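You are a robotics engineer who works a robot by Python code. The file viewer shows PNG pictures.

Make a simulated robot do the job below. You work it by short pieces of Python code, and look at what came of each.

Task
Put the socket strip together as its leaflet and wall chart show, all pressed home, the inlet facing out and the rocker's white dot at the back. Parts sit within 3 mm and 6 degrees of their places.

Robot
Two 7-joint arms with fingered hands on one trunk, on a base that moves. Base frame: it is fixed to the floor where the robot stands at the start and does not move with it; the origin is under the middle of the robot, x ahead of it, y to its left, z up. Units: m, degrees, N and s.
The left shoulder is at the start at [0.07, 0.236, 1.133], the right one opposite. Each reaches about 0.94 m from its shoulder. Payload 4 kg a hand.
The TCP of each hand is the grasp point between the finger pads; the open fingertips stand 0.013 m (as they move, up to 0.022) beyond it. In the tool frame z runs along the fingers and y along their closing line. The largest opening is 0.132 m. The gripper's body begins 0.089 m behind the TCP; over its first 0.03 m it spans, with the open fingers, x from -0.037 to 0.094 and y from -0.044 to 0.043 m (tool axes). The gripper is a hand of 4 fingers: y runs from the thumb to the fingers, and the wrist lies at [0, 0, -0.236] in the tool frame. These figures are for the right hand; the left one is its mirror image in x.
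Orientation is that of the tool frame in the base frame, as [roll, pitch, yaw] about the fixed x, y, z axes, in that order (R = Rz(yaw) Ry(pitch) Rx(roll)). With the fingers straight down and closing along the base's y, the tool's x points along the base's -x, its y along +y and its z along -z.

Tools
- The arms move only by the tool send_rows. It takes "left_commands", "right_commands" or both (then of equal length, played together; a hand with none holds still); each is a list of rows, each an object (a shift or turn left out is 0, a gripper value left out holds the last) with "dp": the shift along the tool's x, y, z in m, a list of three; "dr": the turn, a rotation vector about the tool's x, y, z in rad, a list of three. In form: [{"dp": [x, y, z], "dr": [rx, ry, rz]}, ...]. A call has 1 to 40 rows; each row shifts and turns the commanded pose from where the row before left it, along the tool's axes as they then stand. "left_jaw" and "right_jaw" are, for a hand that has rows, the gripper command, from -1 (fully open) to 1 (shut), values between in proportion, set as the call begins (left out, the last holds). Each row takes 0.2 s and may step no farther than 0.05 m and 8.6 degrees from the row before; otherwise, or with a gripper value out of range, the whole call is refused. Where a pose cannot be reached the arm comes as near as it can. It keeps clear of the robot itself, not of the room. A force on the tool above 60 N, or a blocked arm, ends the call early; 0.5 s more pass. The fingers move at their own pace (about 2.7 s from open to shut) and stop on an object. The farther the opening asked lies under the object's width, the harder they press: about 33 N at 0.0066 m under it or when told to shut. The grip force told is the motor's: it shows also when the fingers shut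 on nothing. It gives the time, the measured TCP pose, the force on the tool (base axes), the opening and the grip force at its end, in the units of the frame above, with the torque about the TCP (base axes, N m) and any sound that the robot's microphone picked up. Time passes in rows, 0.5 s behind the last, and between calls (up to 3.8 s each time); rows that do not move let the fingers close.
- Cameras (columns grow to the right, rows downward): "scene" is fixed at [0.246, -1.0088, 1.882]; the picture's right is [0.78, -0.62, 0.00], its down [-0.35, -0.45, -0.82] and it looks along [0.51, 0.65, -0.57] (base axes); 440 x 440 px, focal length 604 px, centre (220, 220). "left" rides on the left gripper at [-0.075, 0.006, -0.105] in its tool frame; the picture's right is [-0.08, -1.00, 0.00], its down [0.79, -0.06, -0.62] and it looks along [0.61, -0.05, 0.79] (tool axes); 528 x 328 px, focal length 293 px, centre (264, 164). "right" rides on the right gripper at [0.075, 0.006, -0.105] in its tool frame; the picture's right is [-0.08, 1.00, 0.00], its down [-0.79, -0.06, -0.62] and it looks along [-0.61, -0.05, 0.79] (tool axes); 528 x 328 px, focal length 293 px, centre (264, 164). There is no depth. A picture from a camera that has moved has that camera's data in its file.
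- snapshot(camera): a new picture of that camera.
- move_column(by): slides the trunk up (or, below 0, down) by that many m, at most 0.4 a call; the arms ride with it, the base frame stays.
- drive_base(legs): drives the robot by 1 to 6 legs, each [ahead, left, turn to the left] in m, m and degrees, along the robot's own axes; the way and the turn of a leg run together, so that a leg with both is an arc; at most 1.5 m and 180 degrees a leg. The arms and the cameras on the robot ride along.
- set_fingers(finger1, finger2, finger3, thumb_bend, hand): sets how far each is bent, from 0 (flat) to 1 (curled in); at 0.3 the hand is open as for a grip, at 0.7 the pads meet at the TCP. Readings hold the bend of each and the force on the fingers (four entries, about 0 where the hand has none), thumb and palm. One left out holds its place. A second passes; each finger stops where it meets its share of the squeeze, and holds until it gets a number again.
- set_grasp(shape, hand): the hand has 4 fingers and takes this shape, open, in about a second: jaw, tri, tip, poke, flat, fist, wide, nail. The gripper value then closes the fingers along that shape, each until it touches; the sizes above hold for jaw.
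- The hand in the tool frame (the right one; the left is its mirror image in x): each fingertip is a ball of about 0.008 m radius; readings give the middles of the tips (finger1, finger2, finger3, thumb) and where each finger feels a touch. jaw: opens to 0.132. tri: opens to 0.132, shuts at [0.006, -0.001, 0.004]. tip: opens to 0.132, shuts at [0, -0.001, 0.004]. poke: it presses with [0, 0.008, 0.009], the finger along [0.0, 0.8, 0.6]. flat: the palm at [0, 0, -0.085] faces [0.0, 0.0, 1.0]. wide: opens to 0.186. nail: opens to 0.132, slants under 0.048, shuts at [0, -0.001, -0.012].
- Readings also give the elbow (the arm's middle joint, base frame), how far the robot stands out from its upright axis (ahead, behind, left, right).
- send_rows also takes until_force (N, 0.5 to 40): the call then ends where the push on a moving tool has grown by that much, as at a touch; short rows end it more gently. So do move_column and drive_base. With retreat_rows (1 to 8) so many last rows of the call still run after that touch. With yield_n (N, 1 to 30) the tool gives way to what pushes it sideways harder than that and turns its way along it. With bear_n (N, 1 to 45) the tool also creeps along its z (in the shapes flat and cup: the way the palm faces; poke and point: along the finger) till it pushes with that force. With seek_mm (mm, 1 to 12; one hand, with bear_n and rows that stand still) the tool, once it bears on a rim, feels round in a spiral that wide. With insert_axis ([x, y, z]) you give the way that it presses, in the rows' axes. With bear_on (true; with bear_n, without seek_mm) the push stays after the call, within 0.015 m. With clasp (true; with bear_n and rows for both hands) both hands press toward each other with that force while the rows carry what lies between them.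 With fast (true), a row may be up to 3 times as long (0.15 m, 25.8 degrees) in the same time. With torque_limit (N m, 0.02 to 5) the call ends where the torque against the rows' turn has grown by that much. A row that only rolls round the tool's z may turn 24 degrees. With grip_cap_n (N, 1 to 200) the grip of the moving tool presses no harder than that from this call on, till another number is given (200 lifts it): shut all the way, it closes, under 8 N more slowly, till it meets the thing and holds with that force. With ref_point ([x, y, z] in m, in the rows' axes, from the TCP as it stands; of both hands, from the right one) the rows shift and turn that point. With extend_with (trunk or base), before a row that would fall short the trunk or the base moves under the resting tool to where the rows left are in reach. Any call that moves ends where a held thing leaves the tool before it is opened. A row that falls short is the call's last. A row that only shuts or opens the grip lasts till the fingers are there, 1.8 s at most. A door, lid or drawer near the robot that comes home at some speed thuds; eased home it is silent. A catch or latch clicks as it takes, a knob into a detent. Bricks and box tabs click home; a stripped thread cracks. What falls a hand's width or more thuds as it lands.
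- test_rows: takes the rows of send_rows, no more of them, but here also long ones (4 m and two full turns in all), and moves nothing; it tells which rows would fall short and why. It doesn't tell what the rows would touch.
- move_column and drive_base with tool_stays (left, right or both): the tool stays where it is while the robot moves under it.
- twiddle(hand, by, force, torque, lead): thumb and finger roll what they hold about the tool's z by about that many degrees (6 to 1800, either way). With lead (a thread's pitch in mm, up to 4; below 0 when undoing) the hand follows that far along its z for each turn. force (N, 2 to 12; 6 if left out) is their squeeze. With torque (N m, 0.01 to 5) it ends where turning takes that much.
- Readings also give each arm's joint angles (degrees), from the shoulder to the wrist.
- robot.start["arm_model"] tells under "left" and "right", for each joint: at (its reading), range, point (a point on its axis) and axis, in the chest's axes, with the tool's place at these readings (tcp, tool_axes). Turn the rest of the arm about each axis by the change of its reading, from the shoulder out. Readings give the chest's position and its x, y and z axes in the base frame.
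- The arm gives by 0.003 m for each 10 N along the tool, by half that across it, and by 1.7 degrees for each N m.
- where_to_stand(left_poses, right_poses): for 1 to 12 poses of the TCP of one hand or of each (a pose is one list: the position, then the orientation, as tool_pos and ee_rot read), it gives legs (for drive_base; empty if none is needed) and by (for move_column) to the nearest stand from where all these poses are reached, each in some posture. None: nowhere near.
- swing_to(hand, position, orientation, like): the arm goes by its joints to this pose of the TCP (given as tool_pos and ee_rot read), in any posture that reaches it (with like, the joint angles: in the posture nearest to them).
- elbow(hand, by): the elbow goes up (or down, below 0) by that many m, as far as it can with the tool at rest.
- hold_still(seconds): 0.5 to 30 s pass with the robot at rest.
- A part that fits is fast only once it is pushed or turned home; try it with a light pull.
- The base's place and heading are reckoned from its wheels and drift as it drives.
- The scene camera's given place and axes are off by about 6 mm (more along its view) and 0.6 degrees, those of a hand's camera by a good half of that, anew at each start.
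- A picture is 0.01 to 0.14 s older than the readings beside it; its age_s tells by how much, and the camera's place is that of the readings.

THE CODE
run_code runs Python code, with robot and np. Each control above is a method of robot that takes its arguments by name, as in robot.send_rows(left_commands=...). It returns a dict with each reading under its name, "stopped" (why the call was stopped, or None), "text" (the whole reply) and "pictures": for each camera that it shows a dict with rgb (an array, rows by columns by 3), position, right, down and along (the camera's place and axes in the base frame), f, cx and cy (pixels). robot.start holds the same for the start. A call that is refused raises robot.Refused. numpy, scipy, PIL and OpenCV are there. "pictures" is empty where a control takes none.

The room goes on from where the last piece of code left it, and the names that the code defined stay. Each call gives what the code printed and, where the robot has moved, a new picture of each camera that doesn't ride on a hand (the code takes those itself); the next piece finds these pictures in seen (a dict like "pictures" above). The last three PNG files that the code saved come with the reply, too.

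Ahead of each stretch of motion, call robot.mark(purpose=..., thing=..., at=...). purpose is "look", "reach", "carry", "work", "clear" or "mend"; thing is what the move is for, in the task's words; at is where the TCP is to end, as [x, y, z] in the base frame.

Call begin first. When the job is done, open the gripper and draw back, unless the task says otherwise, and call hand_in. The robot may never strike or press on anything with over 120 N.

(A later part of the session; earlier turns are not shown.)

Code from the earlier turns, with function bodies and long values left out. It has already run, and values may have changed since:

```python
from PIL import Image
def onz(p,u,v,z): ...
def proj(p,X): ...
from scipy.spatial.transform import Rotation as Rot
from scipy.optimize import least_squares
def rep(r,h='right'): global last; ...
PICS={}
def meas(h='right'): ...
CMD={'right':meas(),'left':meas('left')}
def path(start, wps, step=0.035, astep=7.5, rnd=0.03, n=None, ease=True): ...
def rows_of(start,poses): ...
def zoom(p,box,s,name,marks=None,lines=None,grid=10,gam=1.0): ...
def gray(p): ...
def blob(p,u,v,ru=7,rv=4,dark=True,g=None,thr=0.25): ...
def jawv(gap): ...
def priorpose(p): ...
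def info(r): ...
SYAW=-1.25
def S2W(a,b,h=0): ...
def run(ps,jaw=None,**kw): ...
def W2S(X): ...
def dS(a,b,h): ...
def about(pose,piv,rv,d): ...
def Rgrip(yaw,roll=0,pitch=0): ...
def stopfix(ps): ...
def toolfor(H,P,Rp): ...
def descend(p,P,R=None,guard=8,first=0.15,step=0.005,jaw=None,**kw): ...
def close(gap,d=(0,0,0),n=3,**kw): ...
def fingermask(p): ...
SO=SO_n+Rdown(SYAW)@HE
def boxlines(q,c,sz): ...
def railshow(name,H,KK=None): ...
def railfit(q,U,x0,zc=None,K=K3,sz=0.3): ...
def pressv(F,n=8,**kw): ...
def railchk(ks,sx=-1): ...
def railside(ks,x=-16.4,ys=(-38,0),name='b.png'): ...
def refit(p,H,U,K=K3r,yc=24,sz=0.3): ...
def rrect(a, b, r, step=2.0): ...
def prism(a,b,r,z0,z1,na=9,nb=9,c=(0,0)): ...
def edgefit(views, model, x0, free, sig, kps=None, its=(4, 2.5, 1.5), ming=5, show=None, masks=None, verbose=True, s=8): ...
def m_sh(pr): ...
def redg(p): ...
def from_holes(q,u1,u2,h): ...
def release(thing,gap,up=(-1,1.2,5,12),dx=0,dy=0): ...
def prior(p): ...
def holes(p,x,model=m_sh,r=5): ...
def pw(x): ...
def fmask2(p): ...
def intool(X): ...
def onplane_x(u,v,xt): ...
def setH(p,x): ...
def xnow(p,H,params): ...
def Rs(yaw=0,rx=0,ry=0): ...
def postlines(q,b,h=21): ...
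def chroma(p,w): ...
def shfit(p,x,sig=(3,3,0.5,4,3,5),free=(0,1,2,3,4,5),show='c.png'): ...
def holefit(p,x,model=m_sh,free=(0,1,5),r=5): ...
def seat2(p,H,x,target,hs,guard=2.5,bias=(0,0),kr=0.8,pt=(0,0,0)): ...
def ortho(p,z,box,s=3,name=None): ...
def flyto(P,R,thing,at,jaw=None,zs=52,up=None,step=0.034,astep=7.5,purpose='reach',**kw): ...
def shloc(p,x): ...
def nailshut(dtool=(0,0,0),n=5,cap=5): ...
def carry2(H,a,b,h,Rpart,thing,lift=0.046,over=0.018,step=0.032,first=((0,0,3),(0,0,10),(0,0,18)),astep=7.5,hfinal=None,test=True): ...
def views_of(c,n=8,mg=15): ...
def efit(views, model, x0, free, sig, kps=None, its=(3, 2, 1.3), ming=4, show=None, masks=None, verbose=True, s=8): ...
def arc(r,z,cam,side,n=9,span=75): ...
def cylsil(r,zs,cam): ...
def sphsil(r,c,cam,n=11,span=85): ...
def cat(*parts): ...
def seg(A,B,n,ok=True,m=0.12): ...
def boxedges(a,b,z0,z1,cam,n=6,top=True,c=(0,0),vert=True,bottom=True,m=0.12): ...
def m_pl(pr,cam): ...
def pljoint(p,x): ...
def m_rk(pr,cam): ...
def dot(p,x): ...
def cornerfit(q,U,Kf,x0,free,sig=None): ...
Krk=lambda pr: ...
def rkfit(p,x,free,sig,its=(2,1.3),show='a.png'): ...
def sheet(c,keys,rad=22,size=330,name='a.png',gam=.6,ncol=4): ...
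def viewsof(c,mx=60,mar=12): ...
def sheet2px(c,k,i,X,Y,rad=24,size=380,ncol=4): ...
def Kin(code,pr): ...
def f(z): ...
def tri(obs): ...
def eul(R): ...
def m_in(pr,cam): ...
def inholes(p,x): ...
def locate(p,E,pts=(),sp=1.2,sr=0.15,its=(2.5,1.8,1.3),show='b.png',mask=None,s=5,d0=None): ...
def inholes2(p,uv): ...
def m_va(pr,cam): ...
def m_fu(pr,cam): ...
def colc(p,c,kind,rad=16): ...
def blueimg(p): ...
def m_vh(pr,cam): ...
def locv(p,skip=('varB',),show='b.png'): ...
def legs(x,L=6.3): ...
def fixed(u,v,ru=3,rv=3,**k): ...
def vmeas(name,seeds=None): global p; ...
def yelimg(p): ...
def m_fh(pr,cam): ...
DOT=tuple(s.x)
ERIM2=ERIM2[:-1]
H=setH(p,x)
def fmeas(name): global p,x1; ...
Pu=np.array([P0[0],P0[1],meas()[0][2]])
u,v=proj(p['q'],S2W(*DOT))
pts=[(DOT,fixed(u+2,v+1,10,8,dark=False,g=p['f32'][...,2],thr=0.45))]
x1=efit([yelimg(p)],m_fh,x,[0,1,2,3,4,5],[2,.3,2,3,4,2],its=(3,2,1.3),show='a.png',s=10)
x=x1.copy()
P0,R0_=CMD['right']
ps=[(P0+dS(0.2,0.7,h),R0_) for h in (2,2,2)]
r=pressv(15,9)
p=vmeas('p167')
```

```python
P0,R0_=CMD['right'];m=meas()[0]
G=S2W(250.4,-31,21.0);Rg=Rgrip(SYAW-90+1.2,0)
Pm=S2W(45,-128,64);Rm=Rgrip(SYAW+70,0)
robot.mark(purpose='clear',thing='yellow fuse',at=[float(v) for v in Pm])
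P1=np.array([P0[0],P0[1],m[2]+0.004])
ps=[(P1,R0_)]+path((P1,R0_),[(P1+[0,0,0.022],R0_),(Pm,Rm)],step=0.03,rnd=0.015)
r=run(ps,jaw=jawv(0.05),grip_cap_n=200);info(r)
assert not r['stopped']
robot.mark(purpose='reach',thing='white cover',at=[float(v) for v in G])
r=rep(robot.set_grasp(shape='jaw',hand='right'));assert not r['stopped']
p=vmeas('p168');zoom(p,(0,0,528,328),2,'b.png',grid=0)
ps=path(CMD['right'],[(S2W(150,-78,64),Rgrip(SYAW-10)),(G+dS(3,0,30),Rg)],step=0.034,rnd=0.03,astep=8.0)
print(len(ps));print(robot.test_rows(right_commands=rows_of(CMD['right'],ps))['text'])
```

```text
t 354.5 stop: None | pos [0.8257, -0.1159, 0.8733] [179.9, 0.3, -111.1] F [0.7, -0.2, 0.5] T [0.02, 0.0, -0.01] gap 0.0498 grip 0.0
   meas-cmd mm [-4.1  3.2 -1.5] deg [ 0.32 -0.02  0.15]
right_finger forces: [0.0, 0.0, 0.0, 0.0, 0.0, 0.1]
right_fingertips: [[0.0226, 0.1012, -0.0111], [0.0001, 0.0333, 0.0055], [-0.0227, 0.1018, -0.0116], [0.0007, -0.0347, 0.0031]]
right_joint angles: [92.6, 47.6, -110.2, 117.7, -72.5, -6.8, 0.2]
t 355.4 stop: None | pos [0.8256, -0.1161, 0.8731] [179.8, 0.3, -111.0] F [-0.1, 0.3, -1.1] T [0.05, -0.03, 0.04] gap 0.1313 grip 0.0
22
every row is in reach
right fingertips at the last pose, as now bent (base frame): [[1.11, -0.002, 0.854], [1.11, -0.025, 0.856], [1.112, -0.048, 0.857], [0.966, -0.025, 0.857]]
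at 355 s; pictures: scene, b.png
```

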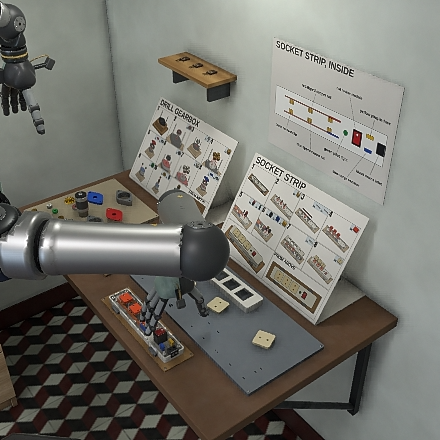

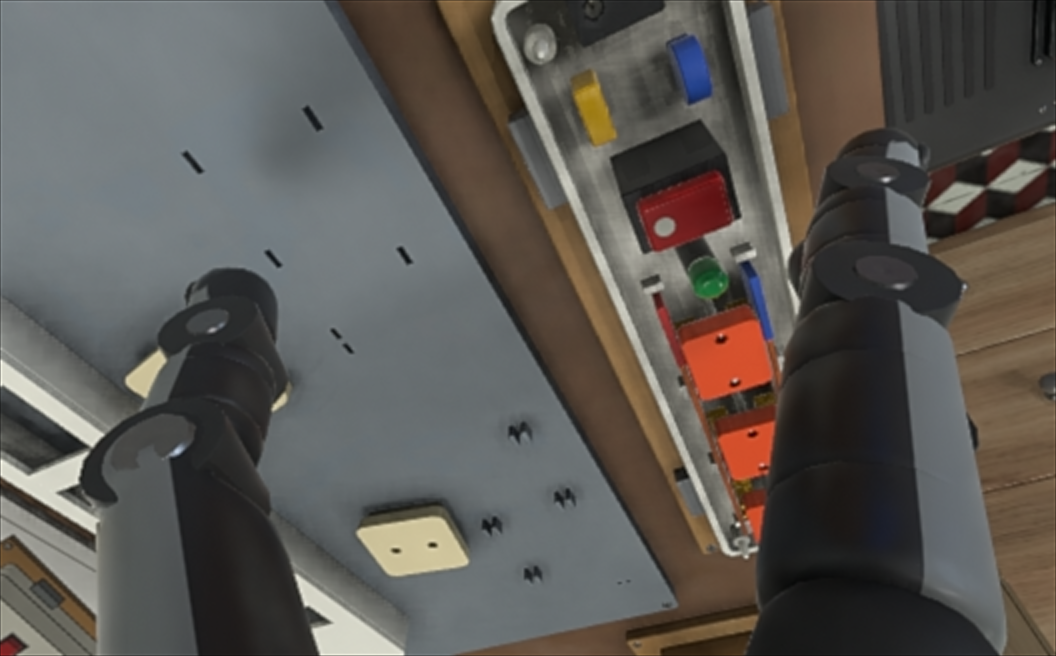

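```python
ps+=[ps[-1]]
r=run(ps,jaw=jawv(0.084));info(r)
p=vmeas('p169');zoom(p,(0,0,528,328),2,'b.png',grid=0)
ortho(p,18.5,(205,300,-180,20),s=6,name='a.png')
```

```text
t 360.6 stop: None | pos [1.0371, -0.0259, 0.8624] [179.9, -0.3, 89.9] F [-0.1, 0.0, 0.2] T [-0.04, 0.01, 0.02] gap 0.0825 grip 0.2
   meas-cmd mm [-3.2  0.8  0.6] deg [ 0.3  -0.1  -0.05]
right_finger forces: [0.1, 0.1, 0.0, 0.1, 0.1, 0.0]
right_fingertips: [[0.023, 0.0499, 0.0054], [0.0, 0.0498, 0.0049], [-0.0227, 0.0502, 0.0056], [0.0007, -0.0515, 0.0039]]
right_joint angles: [88.9, 12.9, -110.2, 56.3, -71.8, 10.3, 135.8]
at 361 s; pictures: scene, b.png, a.png
```

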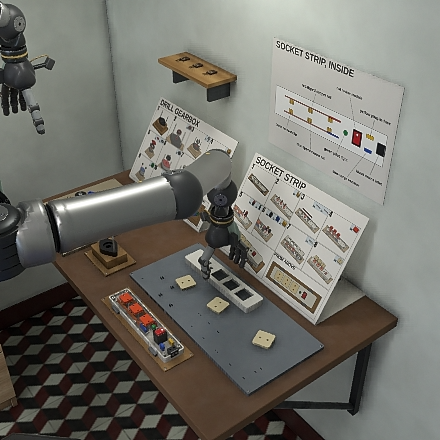

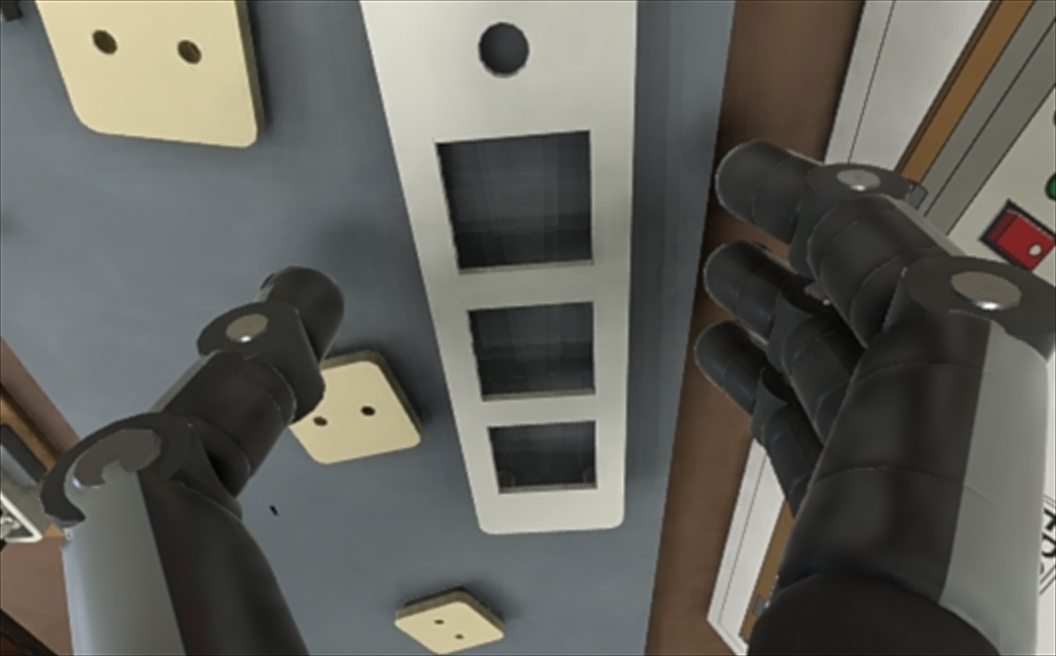

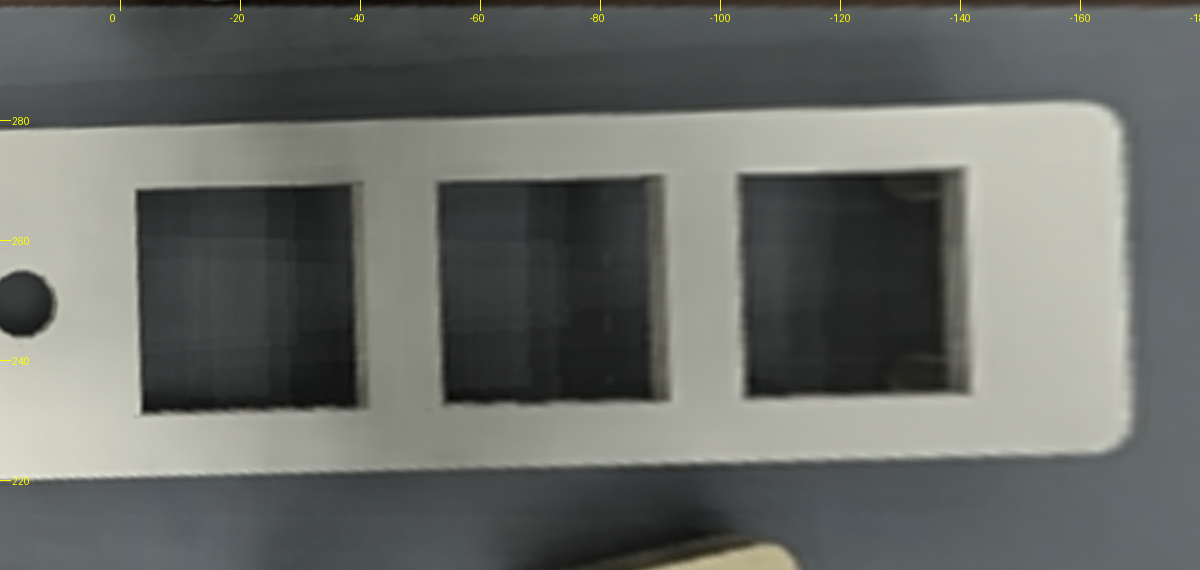

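```python
def m_cv(pr,cam):
    W,w,ye,rp=pr[:4];E=[]
    for s in(-1,1): E.append(seg((s*W/2,-92,0),(s*W/2,86,0),26,True,0))
    E.append(seg((-20,ye,0),(20,ye,0),7))
    for c in(-50,0,50):
        for s in(-1,1):
            E.append(seg((s*w/2,c-w/2,0),(s*w/2,c+w/2,0),6,True,.15))
        E.append(seg((-w/2,c-w/2,0),(w/2,c-w/2,0),8,True,.12))
        if c<10: E.append(seg((-w/2,c+w/2,0),(w/2,c+w/2,0),6,True,.15))
    an=np.linspace(0,2*np.pi,12,endpoint=False);E.append((np.c_[rp*np.cos(an),-88.1+rp*np.sin(an),0*an],np.c_[-np.sin(an),np.cos(an),0*an],np.ones(12,bool)))
    return cat(*E)
xc=np.array([251.5,-72,18.5,0,0,181.3,58.4,37.5,95.3,5.4])
xc=efit([p],m_cv,xc,[0,1,2,5],[2,2,1.5,1],its=(3,2),show=None)
xc=efit([p],m_cv,xc,[0,1,2,3,4,5,6,7,8,9],[2,2,1.5,.3,.3,1,1,1,1,1],its=(1.5,1.2),show='a.png',s=3)
P_,R_=pw(xc);G=P_+R_@np.array([0,-40.35,0])/1000;print(W2S(G))
```

```text
efit [251.56, -71.7, 18.9, 0.0, 0.0, 181.43, 58.4, 37.5, 95.3, 5.4] n [143] med px 0.2
efit [251.56, -71.78, 18.82, 0.26, -0.04, 181.45, 58.34, 37.42, 94.97, 5.52] n [143] med px 0.1
[250.5473 -31.4459  18.6363]
at 361 s; pictures: a.png
```

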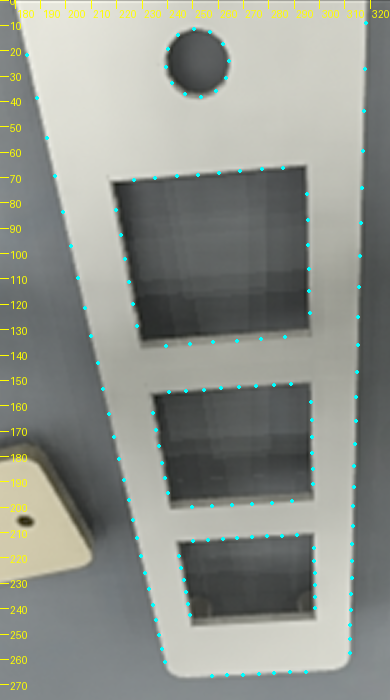

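```python
Gs=W2S(G);G=S2W(Gs[0]+0.3,Gs[1],17.8)
r=descend(p,G,Rgrip(SYAW-90+1.45,0),guard=6,jaw=jawv(0.072))
p=vmeas('p170')
x=efit([p],m_cv,xc,[0,1,2,5],[2,2,1.5,1],its=(5,3),show=None)
x=efit([p],m_cv,x,[0,1,2,3,4,5],[2,2,1.5,.3,.3,1],its=(1.5,1.2),show='a.png',s=3)
Hh=setH(p,x);print('centre in tool',((Hh[0]+Hh[1]@np.array([0,-0.04035,0]))*1000).round(1),eul(Hh[1]))
```

```text
t 362.6 stop: None | pos [1.0376, -0.0278, 0.8293] [-180.0, -0.2, 90.3] F [-0.7, 0.0, -0.6] T [0.01, 0.01, -0.01] gap 0.0718 grip 0.0
   meas-cmd mm [-3.2  0.9  1.4] deg [ 0.38 -0.07  0.07]
right_finger forces: [0.0, 0.1, 0.1, 0.0, 0.1, 0.0]
right_fingertips: [[0.0232, 0.0439, 0.0043], [-0.0008, 0.044, 0.0047], [-0.0225, 0.0436, 0.0042], [-0.0002, -0.0454, 0.0044]]
right_joint angles: [85.6, 11.6, -111.2, 52.7, -69.3, 9.6, 133.8]
efit [251.77, -71.66, 18.19, 0.26, -0.04, 181.38, 58.34, 37.42, 94.97, 5.52] n [143] med px 0.12
efit [251.78, -71.67, 18.19, 0.23, -0.09, 181.37, 58.34, 37.42, 94.97, 5.52] n [143] med px 0.13
centre in tool [0.1 0.1 0.4] [-179.6    0.1  -89.8]
at 363 s; pictures: scene, a.png
```

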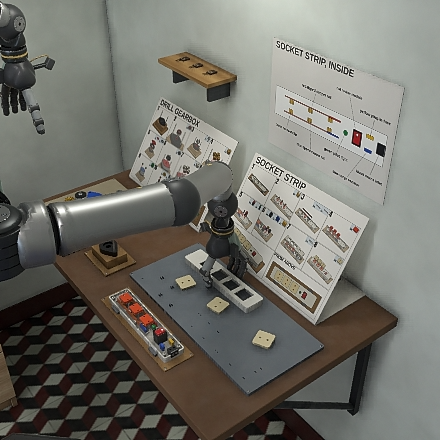

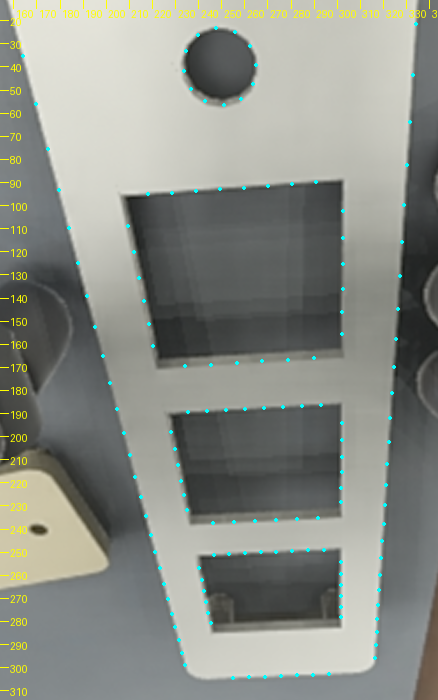

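```python
r=close(0.050,d=(0,0,-1.3),n=4,grip_cap_n=26)
p=vmeas('p171')
x=efit([p],m_cv,x,[0,1,2,5],[2,2,1.5,1],its=(4,2.5),show=None)
x=efit([p],m_cv,x,[0,1,2,3,4,5],[2,2,1.5,1,1,1],its=(1.5,1.2),show=None,s=3)
H=setH(p,x);print('centre in tool',((H[0]+H[1]@np.array([0,-0.04035,0]))*1000).round(1),eul(H[1]))
zoom(p,(0,0,528,328),2,'b.png',grid=0)
```

```text
t 363.8 stop: None | pos [1.0368, -0.0276, 0.8266] [-180.0, -0.2, 90.3] F [0.3, 0.0, 0.1] T [0.02, 0.01, 0.0] gap 0.0532 grip 20.5
   meas-cmd mm [-4.   1.1  0. ] deg [ 0.38 -0.07  0.07]
right_mean force: [0.03, -0.17, -0.15]
right_finger forces: [6.9, 7.1, 7.1, 0.0, 21.2, 0.0]
right_fingertips: [[0.0221, 0.0351, 0.0046], [0.0002, 0.0345, 0.0046], [-0.0232, 0.0348, 0.0059], [0.0002, -0.0354, 0.0033]]
right_touch: [[0.0238, 0.0309, 0.0059], [-0.0001, 0.0294, 0.0053], [-0.0229, 0.0294, 0.0053], [0.0001, -0.0294, 0.0032]]
right_joint angles: [85.4, 11.5, -111.3, 52.4, -69.1, 9.6, 133.6]
[0.54, 0.54, 0.54, 0.54]
efit [251.72, -71.52, 18.41, 0.23, -0.09, 181.38, 58.34, 37.42, 94.97, 5.52] n [143] med px 0.2
efit [251.8, -71.56, 18.36, 0.26, -0.71, 181.38, 58.34, 37.42, 94.97, 5.52] n [143] med px 0.19
centre in tool [ 0.7  0.8 -2.3] [-179.6    0.7  -89.8]
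at 364 s; pictures: scene, b.png
```

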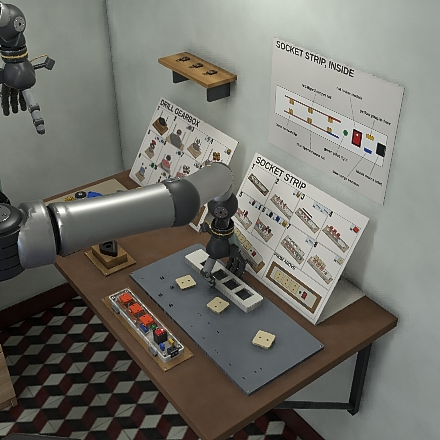

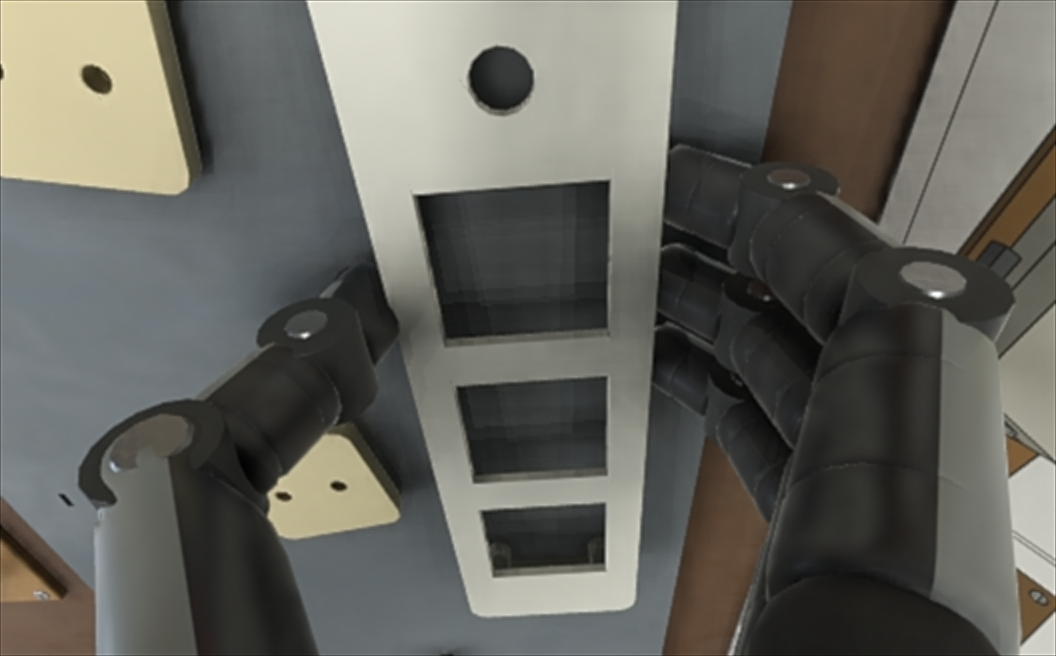

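```python
x[3]=0.0;H=setH(p,x)
Pt,Rt=toolfor(H,S2W(2.0,-0.8,42.0),Rs(0));P0,R0_=CMD['right']
robot.mark(purpose='carry',thing='white cover',at=[float(v) for v in Pt-[0,0,0.015]])
zs=P0[2]+0.046
ps=[(P0+dS(0,0,h),R0_) for h in (3,10)]
Pm=(P0+Pt)/2;Pm[2]=zs;Rm=Rot.from_euler('z',88.5,degrees=True).as_matrix()@R0_
ps+=path(ps[-1],[((P0[0],P0[1],zs),R0_),(Pm,Rm),((Pt[0],Pt[1],zs),Rt),(Pt,Rt)],step=0.03,rnd=0.014,astep=7.5);ps+=[ps[-1]]
print(len(ps))
cor=np.array([[sx*29,y,-19] for sx in(-1,1) for y in(-176,95)])/1000
for P,R in ps:
    C=W2S(P+(H[0]+cor@H[1].T)@R.T) if False else np.array([W2S(P+R@(H[0]+H[1]@c)) for c in cor]);print(C[:,0].min().round(),C[:,0].max().round(),C[:,2].min().round(1),end=' | ')
print(robot.test_rows(right_commands=rows_of(CMD['right'],ps))['text'])
```

```text
31
222.0 286.0 1.1 | 222.0 286.0 8.1 | 222.0 286.0 17.0 | 222.0 286.0 36.8 | 200.0 292.0 44.1 | 173.0 298.0 44.1 | 147.0 302.0 44.1 | 122.0 306.0 44.1 | 99.0 308.0 44.1 | 77.0 308.0 44.1 | 58.0 306.0 44.1 | 40.0 303.0 44.1 | 25.0 297.0 44.1 | 12.0 288.0 44.1 | 1.0 278.0 44.1 | -7.0 265.0 44.1 | -20.0 256.0 44.2 | -31.0 246.0 44.4 | -39.0 234.0 44.6 | -46.0 220.0 44.7 | -50.0 203.0 44.9 | -52.0 185.0 45.0 | -52.0 164.0 45.0 | -50.0 141.0 45.0 | -47.0 117.0 45.0 | -42.0 92.0 45.1 | -36.0 65.0 45.2 | -29.0 38.0 44.9 | -27.0 31.0 31.9 | -27.0 31.0 23.0 | -27.0 31.0 23.0 | every row is in reach
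right fingertips at the last pose, as now bent (base frame): [[0.751, -0.051, 0.845], [0.751, -0.028, 0.845], [0.752, -0.005, 0.845], [0.821, -0.029, 0.846]]
at 364 s; pictures: scene
```

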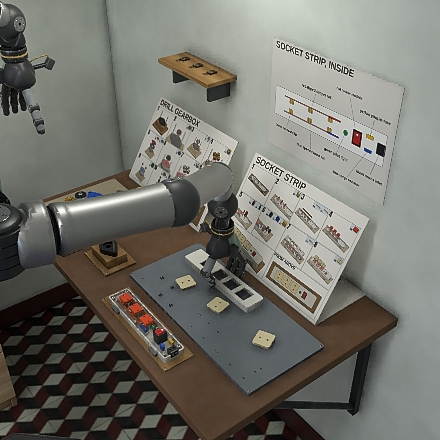

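```python
ps=[(P0+dS(0,0,h),R0_) for h in (3,10,22)]
ps+=path(ps[-1],[((P0[0]-0.004,P0[1],zs),Rot.from_euler('z',2,degrees=True).as_matrix()@R0_),(Pm,Rm),((Pt[0],Pt[1],zs-0.002),Rt)],step=0.03,rnd=0.014,astep=7.5)
ps+=[(Pt+[0,0,h/1000],Rt) for h in (13,5,0,0)]
print(len(ps))
r=run(ps);info(r)
p=vmeas('p172')
x1=xnow(p,H,x[6:]);print(x1.round(2))
zoom(p,(0,0,528,328),2.6,'b.png',grid=0)
```

```text
34
t 370.8 stop: None | pos [0.7857, -0.0287, 0.8496] [179.2, 0.0, -91.2] F [0.6, -1.0, -0.5] T [-0.01, -0.02, 0.02] gap 0.0525 grip 13.1
   meas-cmd mm [-3.8  2.  -0.7] deg [ 0.15  0.08 -0.14]
right_finger forces: [4.4, 4.2, 4.3, 0.0, 13.0, 0.0]
right_fingertips: [[0.0221, 0.0351, 0.0046], [0.0002, 0.0345, 0.0046], [-0.0233, 0.0352, 0.0061], [0.0005, -0.0362, 0.0027]]
right_touch: [[0.0227, 0.0291, 0.005], [-0.0003, 0.0294, 0.005], [-0.0231, 0.0297, 0.005], [0.0, -0.0298, 0.0034]]
right_joint angles: [99.9, 28.2, -125.9, 120.6, -58.5, -6.8, -0.8]
[-1.16  0.86 41.41  0.15  0.04 -0.18 58.34 37.42 94.97  5.52]
at 371 s; pictures: scene, b.png
```

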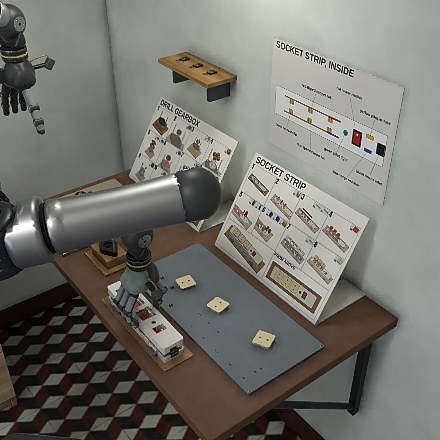

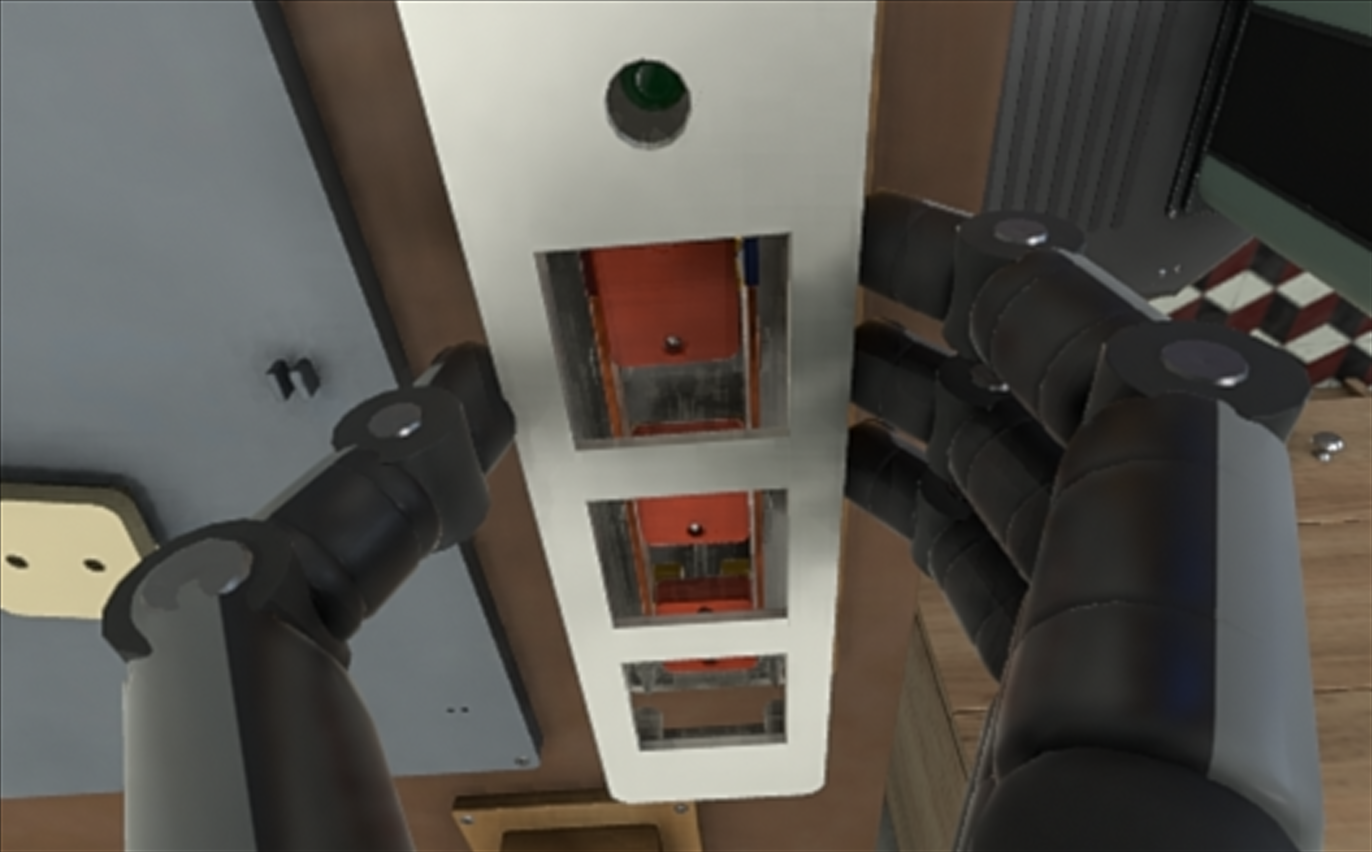

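```python
q=p['q']
for nm,(u,v),z in [('matscrew',(522,761),-0.3),('plA',(450,710),-0.3),('plB',(465,710),-0.3),('sh3',(673,344),22),('sh2',(695,530),22),('sh1a',(706,610),22),('gA',(467,820),-4),('gB',(682,808),-4)]:
    print(nm,W2S(onz(q,u/2.6,v/2.6,SO[2]+z/1000)).round(1))
loc=[k for k,pp in PICS.items() if 'T' in pp and 'tp' in pp and np.linalg.norm(pp['T'][0]-priorpose(pp)[0])>1e-6]
for k in loc:
    pp=PICS[k];print(k,W2S(pp['T'][0]).round(0).tolist(),round(eul(pp['T'][1])[2]+180+1.25),end='; ')
```

```text
matscrew [ 72.2 147.1  -0.3]
plA [ 89.4 112.1  -0.3]
plB [ 84.3 112.6  -0.3]
sh3 [  0.  -39.2  22. ]
sh2 [-0.6 10.9 22. ]
sh1a [-1.3 39.7 22. ]
gA [106.4 197.4  -4. ]
gB [ 17.4 196.4  -4. ]
p2 [82.0, -86.0, 176.0] 361; p3 [-1.0, -47.0, 101.0] 361; p3b [-1.0, -48.0, 101.0] 361; p8 [88.0, -117.0, 14.0] 360; p9 [-9.0, -48.0, 40.0] 360; p10 [-9.0, -50.0, 26.0] 360; p11 [-9.0, -49.0, 22.0] 358; p12 [-10.0, -49.0, 16.0] 358; p13 [-9.0, -49.0, 15.0] 358; p14 [-10.0, -50.0, 16.0] 358; p15 [-10.0, -50.0, 16.0] 358; p16 [-10.0, -52.0, 28.0] 360; p17 [-10.0, -49.0, 25.0] 360; p21 [10.0, -52.0, 42.0] 360; p22 [10.0, -52.0, 43.0] 360; p23 [13.0, -52.0, 21.0] 360; p24 [14.0, -50.0, 19.0] 360; p25 [11.0, -50.0, 19.0] 360; p26 [12.0, -51.0, 19.0] 360; p27 [11.0, -51.0, 18.0] 360; p28 [12.0, -51.0, 15.0] 360; p29 [11.0, -52.0, 28.0] 360; p34 [-10.0, -2.0, 40.0] 360; p35 [-10.0, -1.0, 21.0] 360; p36 [-10.0, -2.0, 19.0] 360; p37 [-10.0, -2.0, 15.0] 360; p42 [11.0, -1.0, 41.0] 360; p43 [11.0, -2.0, 22.0] 360; p44 [11.0, -1.0, 20.0] 360; p45 [12.0, -1.0, 14.0] 360; p49 [-8.0, 51.0, 39.0] 360; p50 [-11.0, 49.0, 19.0] 360; p51 [-11.0, 50.0, 13.0] 360; p55 [11.0, 49.0, 40.0] 360; p56 [10.0, 50.0, 20.0] 360; p57 [10.0, 50.0, 14.0] 360; p58 [10.0, 50.0, 153.0] 360; p63 [-15.0, -26.0, 34.0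] 90; p64 [-15.0, -25.0, 30.0] 90; p65 [-15.0, -24.0, 30.0] 90; p66 [-17.0, -25.0, 30.0] 90; p67 [-15.0, -25.0, 25.0] 90; p68 [-15.0, -25.0, 21.0] 90; p69 [-15.0, -25.0, 19.0] 90; p70 [-16.0, -25.0, 28.0] 90; p71 [-26.0, -12.0, 31.0] 90; p72 [-18.0, -13.0, 26.0] 90; p73 [-15.0, -12.0, 22.0] 90; p74 [-15.0, -12.0, 21.0] 90; p75 [-17.0, -13.0, 33.0] 90; p76 [-16.0, 1.0, 41.0] 360; p77 [-15.0, 0.0, 30.0] 360; p78 [-13.0, 4.0, 24.0] 360; p79 [129.0, 81.0, 38.0] 270; p80 [129.0, 79.0, 19.0] 270; p81 [128.0, 79.0, 18.0] 270; p82 [15.0, 24.0, 37.0] 270; p83 [15.0, 25.0, 26.0] 270; p84 [16.0, 23.0, 22.0] 270; p85 [15.0, 24.0, 22.0] 270; p86 [16.0, 24.0, 19.0] 270; p87 [16.0, 25.0, 22.0] 271; p88 [16.0, 25.0, 29.0] 270; p89 [15.0, 23.0, 22.0] 270; p90 [15.0, 24.0, 19.0] 270; p100 [-2.0, 49.0, 24.0] 90; p101 [-1.0, 50.0, 19.0] 90; p102 [-1.0, 49.0, 12.0] 90; p103 [-1.0, 50.0, 10.0] 90; p104 [-1.0, 50.0, 22.0] 90; p108 [-2.0, -0.0, 21.0] 102; p109 [-1.0, -2.0, 13.0] 100; p110 [-2.0, -2.0, 22.0] 100; p114 [-2.0, -52.0, 25.0] 96; p115 [-1.0, -50.0, 21.0] 95; p116 [-0.0, -51.0, 13.0] 95; p117 [-0.0, -51.0, 23.0] 95; p126 [1.0, -90.0, 29.0] 90; p127 [1.0, -91.0, 26.0] 90; p128 [0.0, -90.0, 19.0] 90; p129 [-0.0, -91.0, 40.0] 90; p133 [1.0, -112.0, 35.0] 90; p134 [1.0, -113.0, 31.0] 90; p135 [1.0, -114.0, 31.0] 90; p136 [1.0, -114.0, 29.0] 90; p137 [1.0, -114.0, 30.0] 90; p138 [1.0, -115.0, 28.0] 90; p139 [1.0, -115.0, 32.0] 90; p140 [1.0, -115.0, 31.0] 90; p141 [1.0, -114.0, 30.0] 90; p142 [1.0, -114.0, 23.0] 90; p143 [-0.0, -115.0, 43.0] 90; p147 [0.0, -173.0, 28.0] 90; p148 [0.0, -171.0, 23.0] 90; p149 [1.0, -171.0, 23.0] 91; p150 [1.0, -167.0, 41.0] 91; p151 [1.0, -167.0, 31.0] 91; p155 [-13.0, -143.0, 31.0] 90; p156 [-11.0, -143.0, 26.0] 90; p162 [13.0, -140.0, 28.0] 91; p163 [14.0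, -142.0, 24.0] 91; p164 [14.0, -143.0, 22.0] 90; p165 [15.0, -142.0, 21.0] 90; p166 [14.0, -143.0, 33.0] 90;
at 371 s; pictures: none, as the robot has not moved
```

```python
def trimark(X0,keys,rw,dark=True,g=lambda pp:gray(pp),zfix=None,thr=0.35,verbose=True):
    X=np.array(X0,float)
    for it in range(2):
        obs=[]
        for k in keys:
            pp=PICS[k];q=pp['q'];P=S2W(*X);dd=(P-q['position'])@q['along']
            if dd<=0: continue
            u,v=proj(q,P)
            if not(10<u<518 and 10<v<318) or fingermask(pp)[int(v),int(u)]: continue
            rr=max(3,rw*0.293/dd+1.5)
            try: obs.append((k,q,blob(pp,u,v,rr,rr,dark=dark,g=g(pp),thr=thr)))
            except Exception: pass
        obs=[o for o in obs if np.isfinite(o[2]).all()]
        f=lambda z:np.concatenate([proj(q,S2W(*z))-u for k,q,u in obs]+[[(z[2]-X0[2])*(0.3 if zfix is None else zfix)]])
        s=least_squares(f,X,loss='cauchy',f_scale=0.4);X=s.x
    if verbose: print(X.round(2),[(k,r.round(1).tolist()) for (k,_,_),r in zip(obs,s.fun[:-1].reshape(-1,2))])
    return X
K90=['p117','p126','p127','p128','p129','p133','p136','p140','p142','p143','p156']
red=lambda pp:pp['f32'][...,0]
LM={}
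for nm,X0 in [('s3a',(0,-60,22)),('s3b',(0,-40,22)),('s2a',(0,-10,22)),('s2b',(0,10,22)),('s1a',(0,40,22))]:
    print(nm,end=' ');LM[nm]=trimark(X0,K90+['p110'],2.5,g=red)
print('plA',end=' ');LM['plA']=trimark((89.8,113,-0.3),K90,1.2,zfix=5)
```

```text
s3a [  0.63 -59.22  20.53] [('p117', [-0.4, -0.0]), ('p126', [-0.2, -0.2]), ('p127', [-0.1, -0.3]), ('p128', [-0.0, 0.1]), ('p129', [0.2, 0.2]), ('p133', [-0.0, 2.7]), ('p136', [0.3, 2.8]), ('p140', [0.2, 2.2]), ('p142', [0.3, 2.8]), ('p143', [0.0, -0.2]), ('p156', [-0.1, 2.7])]
s3b [  0.91 -30.24  21.83] [('p126', [-6.9, 0.5]), ('p127', [1.2, -0.7]), ('p128', [1.9, -0.7]), ('p129', [-7.9, 0.2]), ('p133', [-1.9, -0.2]), ('p136', [-0.1, 0.0]), ('p140', [-6.2, 0.2]), ('p142', [-2.1, 0.1]), ('p143', [3.1, -0.4]), ('p156', [0.1, 0.1]), ('p110', [-22.8, 17.9])]
s2a [-0.13 -6.62 15.49] [('p117', [-0.1, -4.2]), ('p126', [0.2, -2.1]), ('p127', [-0.0, -1.0]), ('p128', [-0.1, -1.4]), ('p129', [-0.4, 0.9]), ('p133', [0.1, 0.3]), ('p136', [0.2, -0.4]), ('p140', [-0.3, 0.2]), ('p142', [0.4, 12.0]), ('p143', [0.4, 1.2]), ('p156', [3.7, 7.6]), ('p110', [-0.8, -0.1])]
s2b [-0.1  20.31 21.5 ] [('p117', [-3.3, -0.4]), ('p126', [-0.2, 0.2]), ('p127', [-0.2, 0.2]), ('p128', [-0.1, 0.2]), ('p129', [-0.6, -0.1]), ('p133', [0.1, 0.1]), ('p136', [0.1, -0.1]), ('p140', [0.5, -0.1]), ('p142', [0.7, 0.1]), ('p143', [0.3, -0.1]), ('p156', [-0.0, -0.8])]
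s1a [ 0.47 20.8  21.2 ] [('p117', [-4.0, -0.2]), ('p126', [-0.2, 0.2]), ('p127', [-1.0, 0.3]), ('p128', [0.4, 0.1]), ('p129', [1.3, -0.2]), ('p133', [-0.7, 0.1]), ('p136', [-0.6, -0.1]), ('p140', [0.3, -0.1]), ('p142', [-0.1, 0.1]), ('p143', [0.4, -0.0]), ('p156', [0.1, -0.9])]
plA [ 89.21 110.26  -0.3 ] [('p117', [-0.7, -0.3]), ('p126', [0.0, -0.1]), ('p127', [-0.1, 0.3]), ('p129', [0.2, -0.2]), ('p133', [0.1, 0.3]), ('p143', [0.1, 0.1])]
at 371 s; pictures: none, as the robot has not moved
```

```python
def vstack(ims,name):
    W=max(i.size[0] for i in ims);im=Image.new('RGB',(W,sum(i.size[1] for i in ims)));y=0
    for i in ims: im.paste(i,(0,y));y+=i.size[1]
    im.save(name)
vstack([ortho(PICS[k],22,(-16,16,-75,75),s=9) for k in ['p117','p129','p143','p172']],'a.png')
vstack([ortho(PICS[k],-0.3,(55,100,-40,165),s=6) for k in ['p110','p117','p129','p143','p172']],'b.png')
```

```text
at 371 s; pictures: a.png, b.png
```

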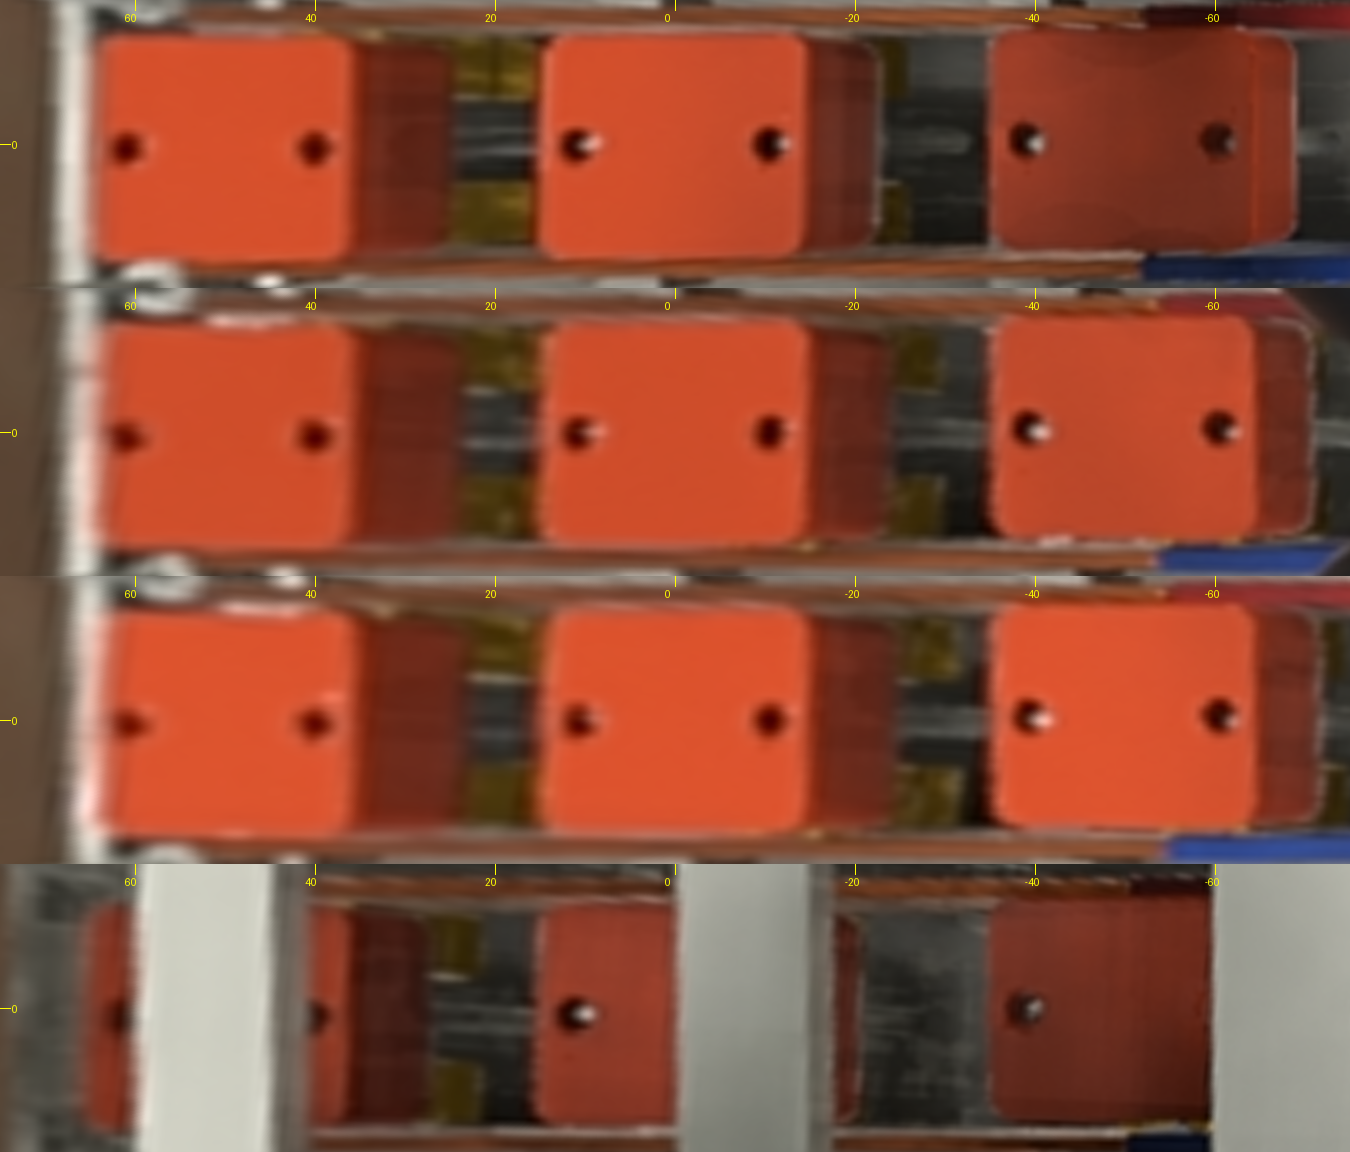

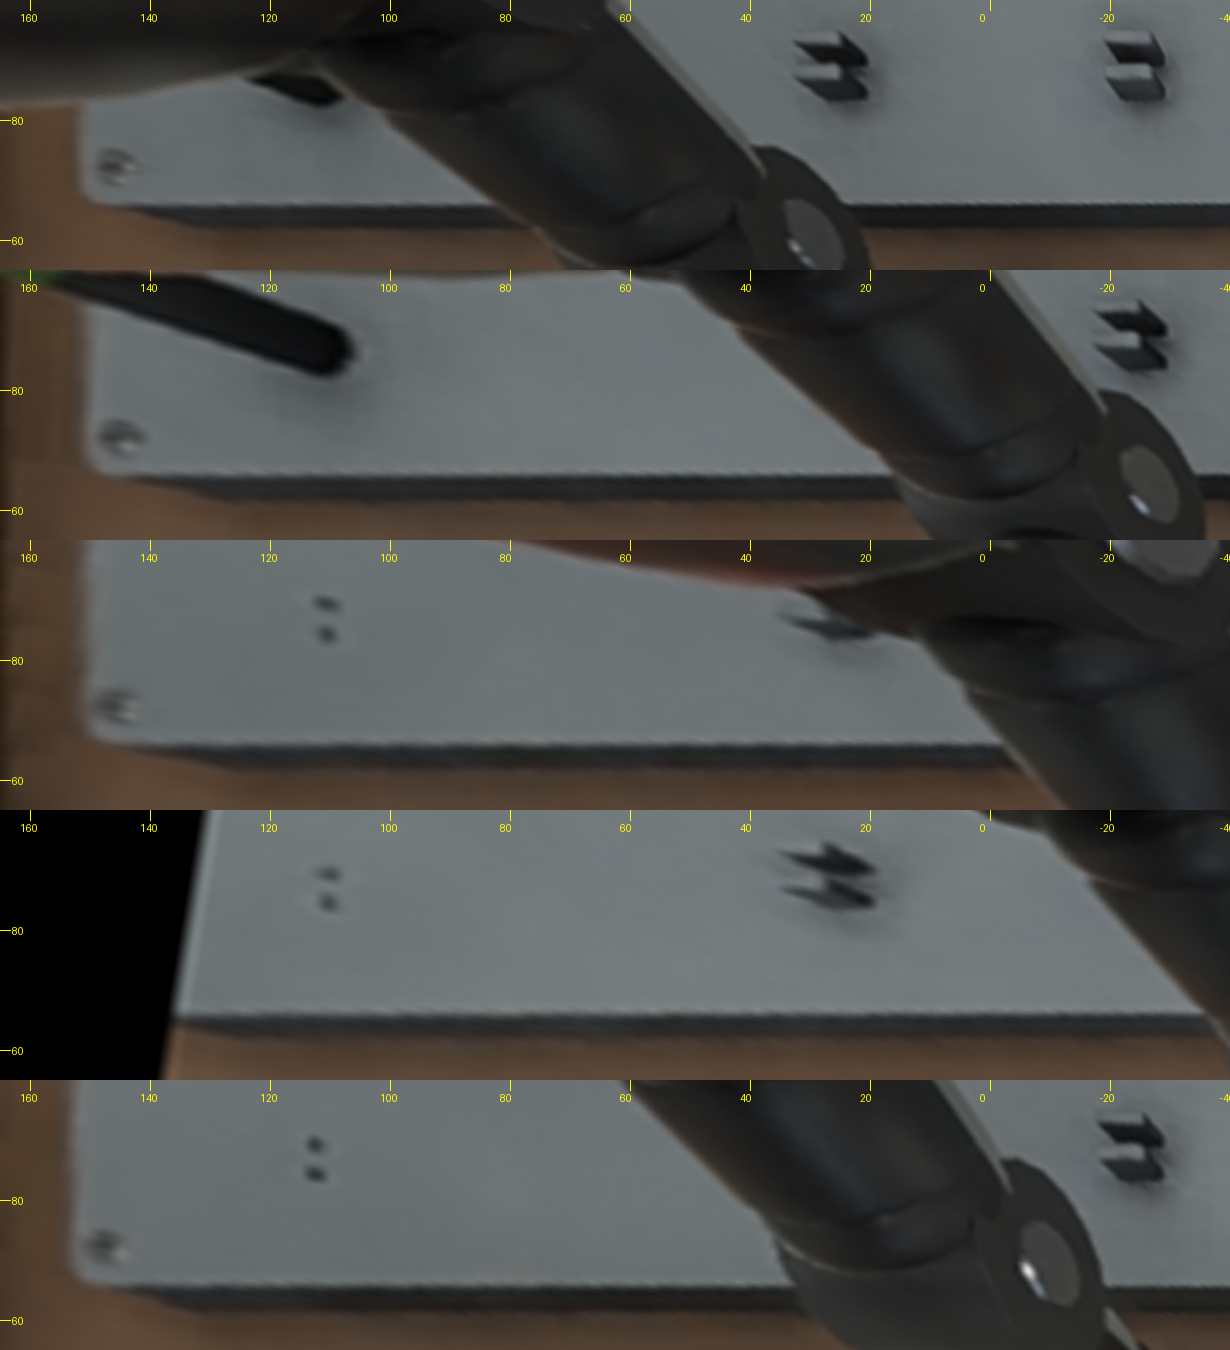

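```python
red=lambda pp:pp['f32'][...,0]
def cvloc(p,extra=(),show=None):
    prior(p);q0=p['q']
    def redblob(rw): return lambda u,v:blob(p,u,v,rw,rw,g=red(p)-0.9*p['f32'][...,2],thr=0.4)
    pts=[((0.3,-39.5,22),redblob(7)),((0.0,10.5,22),redblob(5.5)),((89.3,110.4,-0.3),lambda u,v:blob(p,u,v+0.7,3,3,thr=.4)),((84.3,110.4,-0.3),lambda u,v:blob(p,u,v+0.7,3,3,thr=.4))]
    ME=lambda y:(67.1445+(66.4513-67.1445)*(y+250)/400,y,-1.7667)
    E=[seg(ME(-100),ME(-15),16,m=0),seg(ME(50),ME(135),12,m=0),seg((-9,-35.2,22),(9,-35.2,22),6),seg((-9,15.1,22),(9,15.1,22),6)]+list(extra)
    locate(p,E,pts,show=show,s=2,its=(2,1.5,1.2))
    print('  res',[(f(*proj(q0,S2W(*a)))-proj(p['q'],S2W(*a))).round(1).tolist() for a,f in pts])
def ends(x): P_,R_=pw(x);return np.array([W2S(P_+R_@np.array([0,y,-19])/1000)-[0,y,0] for y in (-161.3,80.7)])
# reference positions of the holes with the same blob finder
for k in ['p117','p129','p126']:
    pp=PICS[k];print(k,[W2S(onz(pp['q'],*blob(pp,*proj(pp['q'],S2W(0,y,22)),rw,rw,g=red(pp)-0.9*pp['f32'][...,2],thr=0.4),SO[2]+0.022)).round(2)[:2].tolist() for y,rw in((-39.5,6),(10.5,5))])
cvloc(p,show='b.png')
x1=xnow(p,H,x[6:]);print(x1.round(2))
x1=efit([p],m_cv,x1,[0,1,2,3,4,5],[2,2,1.5,1,1,1],its=(2.5,1.5,1.2),show='a.png',s=3);print(ends(x1).round(2))
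```

```text
p117 [[0.44, -39.24], [0.03, 14.51]]
p129 [[-0.06, -31.13], [-0.3, 19.81]]
p126 [[0.25, -31.15], [0.3, 19.28]]
efit [-1.11, -38.5, 38.76, 0.31, -0.15, 0.07] n [38] med px 0.1
TCP [ -0.01 -39.11  38.88] corr [ 0.54 -0.32  0.06]
  res [[-0.1, 0.0], [0.3, -0.1], [0.1, 0.1], [-0.0, -0.0]]
[-0.55  0.57 41.25 -0.16  0.19 -0.26 58.34 37.42 94.97  5.52]
efit [-0.07, 0.54, 41.17, 0.29, 0.16, -0.24, 58.34, 37.42, 94.97, 5.52] n [143] med px 0.18
[[-0.81  0.64 21.35]
 [ 0.22  0.64 22.58]]
at 371 s; pictures: b.png, a.png
```

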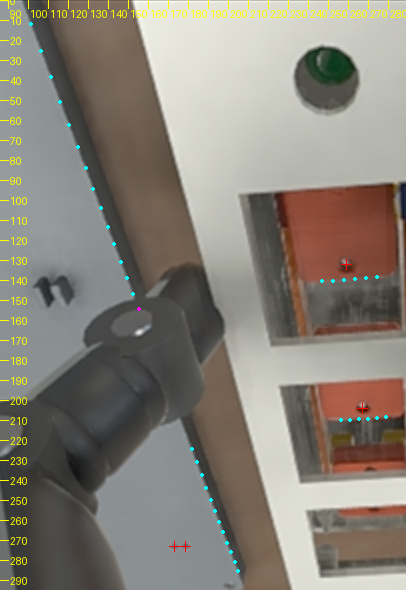

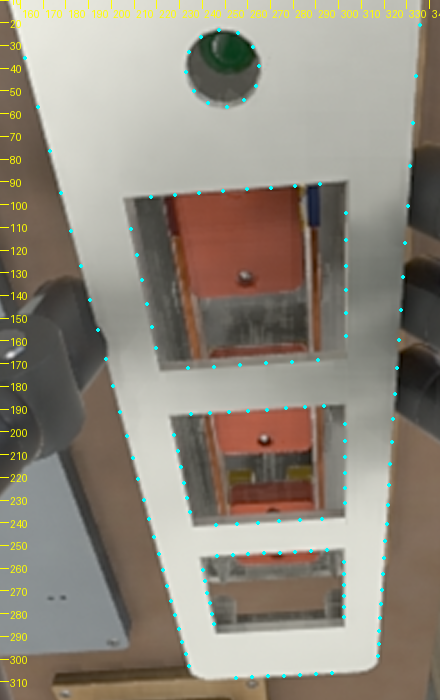

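```python
x=x1.copy();H=setH(p,x)
P0,R0_=CMD['right']
ps=[about((P0,R0_),P0,np.array([-0.25,-0.1,0.22]),dS(0.15,-0.4,-h)) for h in (1,3,4.3,4.5)]
r=run(ps,jaw=jawv(0.0475),grip_cap_n=28,until_force=4);info(r)
if r['stopped']: stopfix(ps)
p=vmeas('p173');cvloc(p,show='b.png')
x1=xnow(p,H,x[6:]);print(x1.round(2))
x1=efit([p],m_cv,x1,[0,1,2,3,4,5],[2,2,1.5,1,1,1],its=(2.5,1.5,1.2),show='a.png',s=3);print(ends(x1).round(2))
```

```text
t 371.8 stop: None | pos [0.7857, -0.0279, 0.8452] [179.6, -0.3, -90.8] F [1.2, -0.1, 1.1] T [0.0, -0.02, 0.02] gap 0.0521 grip 22.6
   meas-cmd mm [-3.9  3.2 -0.6] deg [ 0.09 -0.22  0.04]
right_finger forces: [8.0, 7.3, 8.0, 0.0, 23.4, 0.0]
right_fingertips: [[0.0228, 0.0338, 0.005], [0.0003, 0.0343, 0.005], [-0.0231, 0.0337, 0.0054], [0.0009, -0.0358, 0.0047]]
right_touch: [[0.0233, 0.0285, 0.005], [-0.0005, 0.0276, 0.0048], [-0.0234, 0.0283, 0.0049], [0.0001, -0.0295, 0.0023]]
right_joint angles: [99.5, 27.7, -126.2, 120.3, -58.4, -7.6, -1.1]
efit [-2.36, -33.11, 32.4, -0.13, -1.52, -0.24] n [36] med px 0.1
TCP [  1.34 -43.01  37.07] corr [ 1.79 -4.99  2.3 ]
  res [[-0.0, 0.0], [0.4, 3.5], [-0.0, -0.1], [-0.1, 0.0]]
[ 0.79 -3.37 39.5   0.5   1.11  0.52 58.34 37.42 94.97  5.52]
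efit [1.2, -3.38, 39.74, 0.52, 1.5, 0.53, 58.34, 37.42, 94.97, 5.52] n [142] med px 0.11
[[ 2.14 -3.2  19.28]
 [-0.02 -3.22 21.48]]
at 372 s; pictures: scene, b.png, a.png
```

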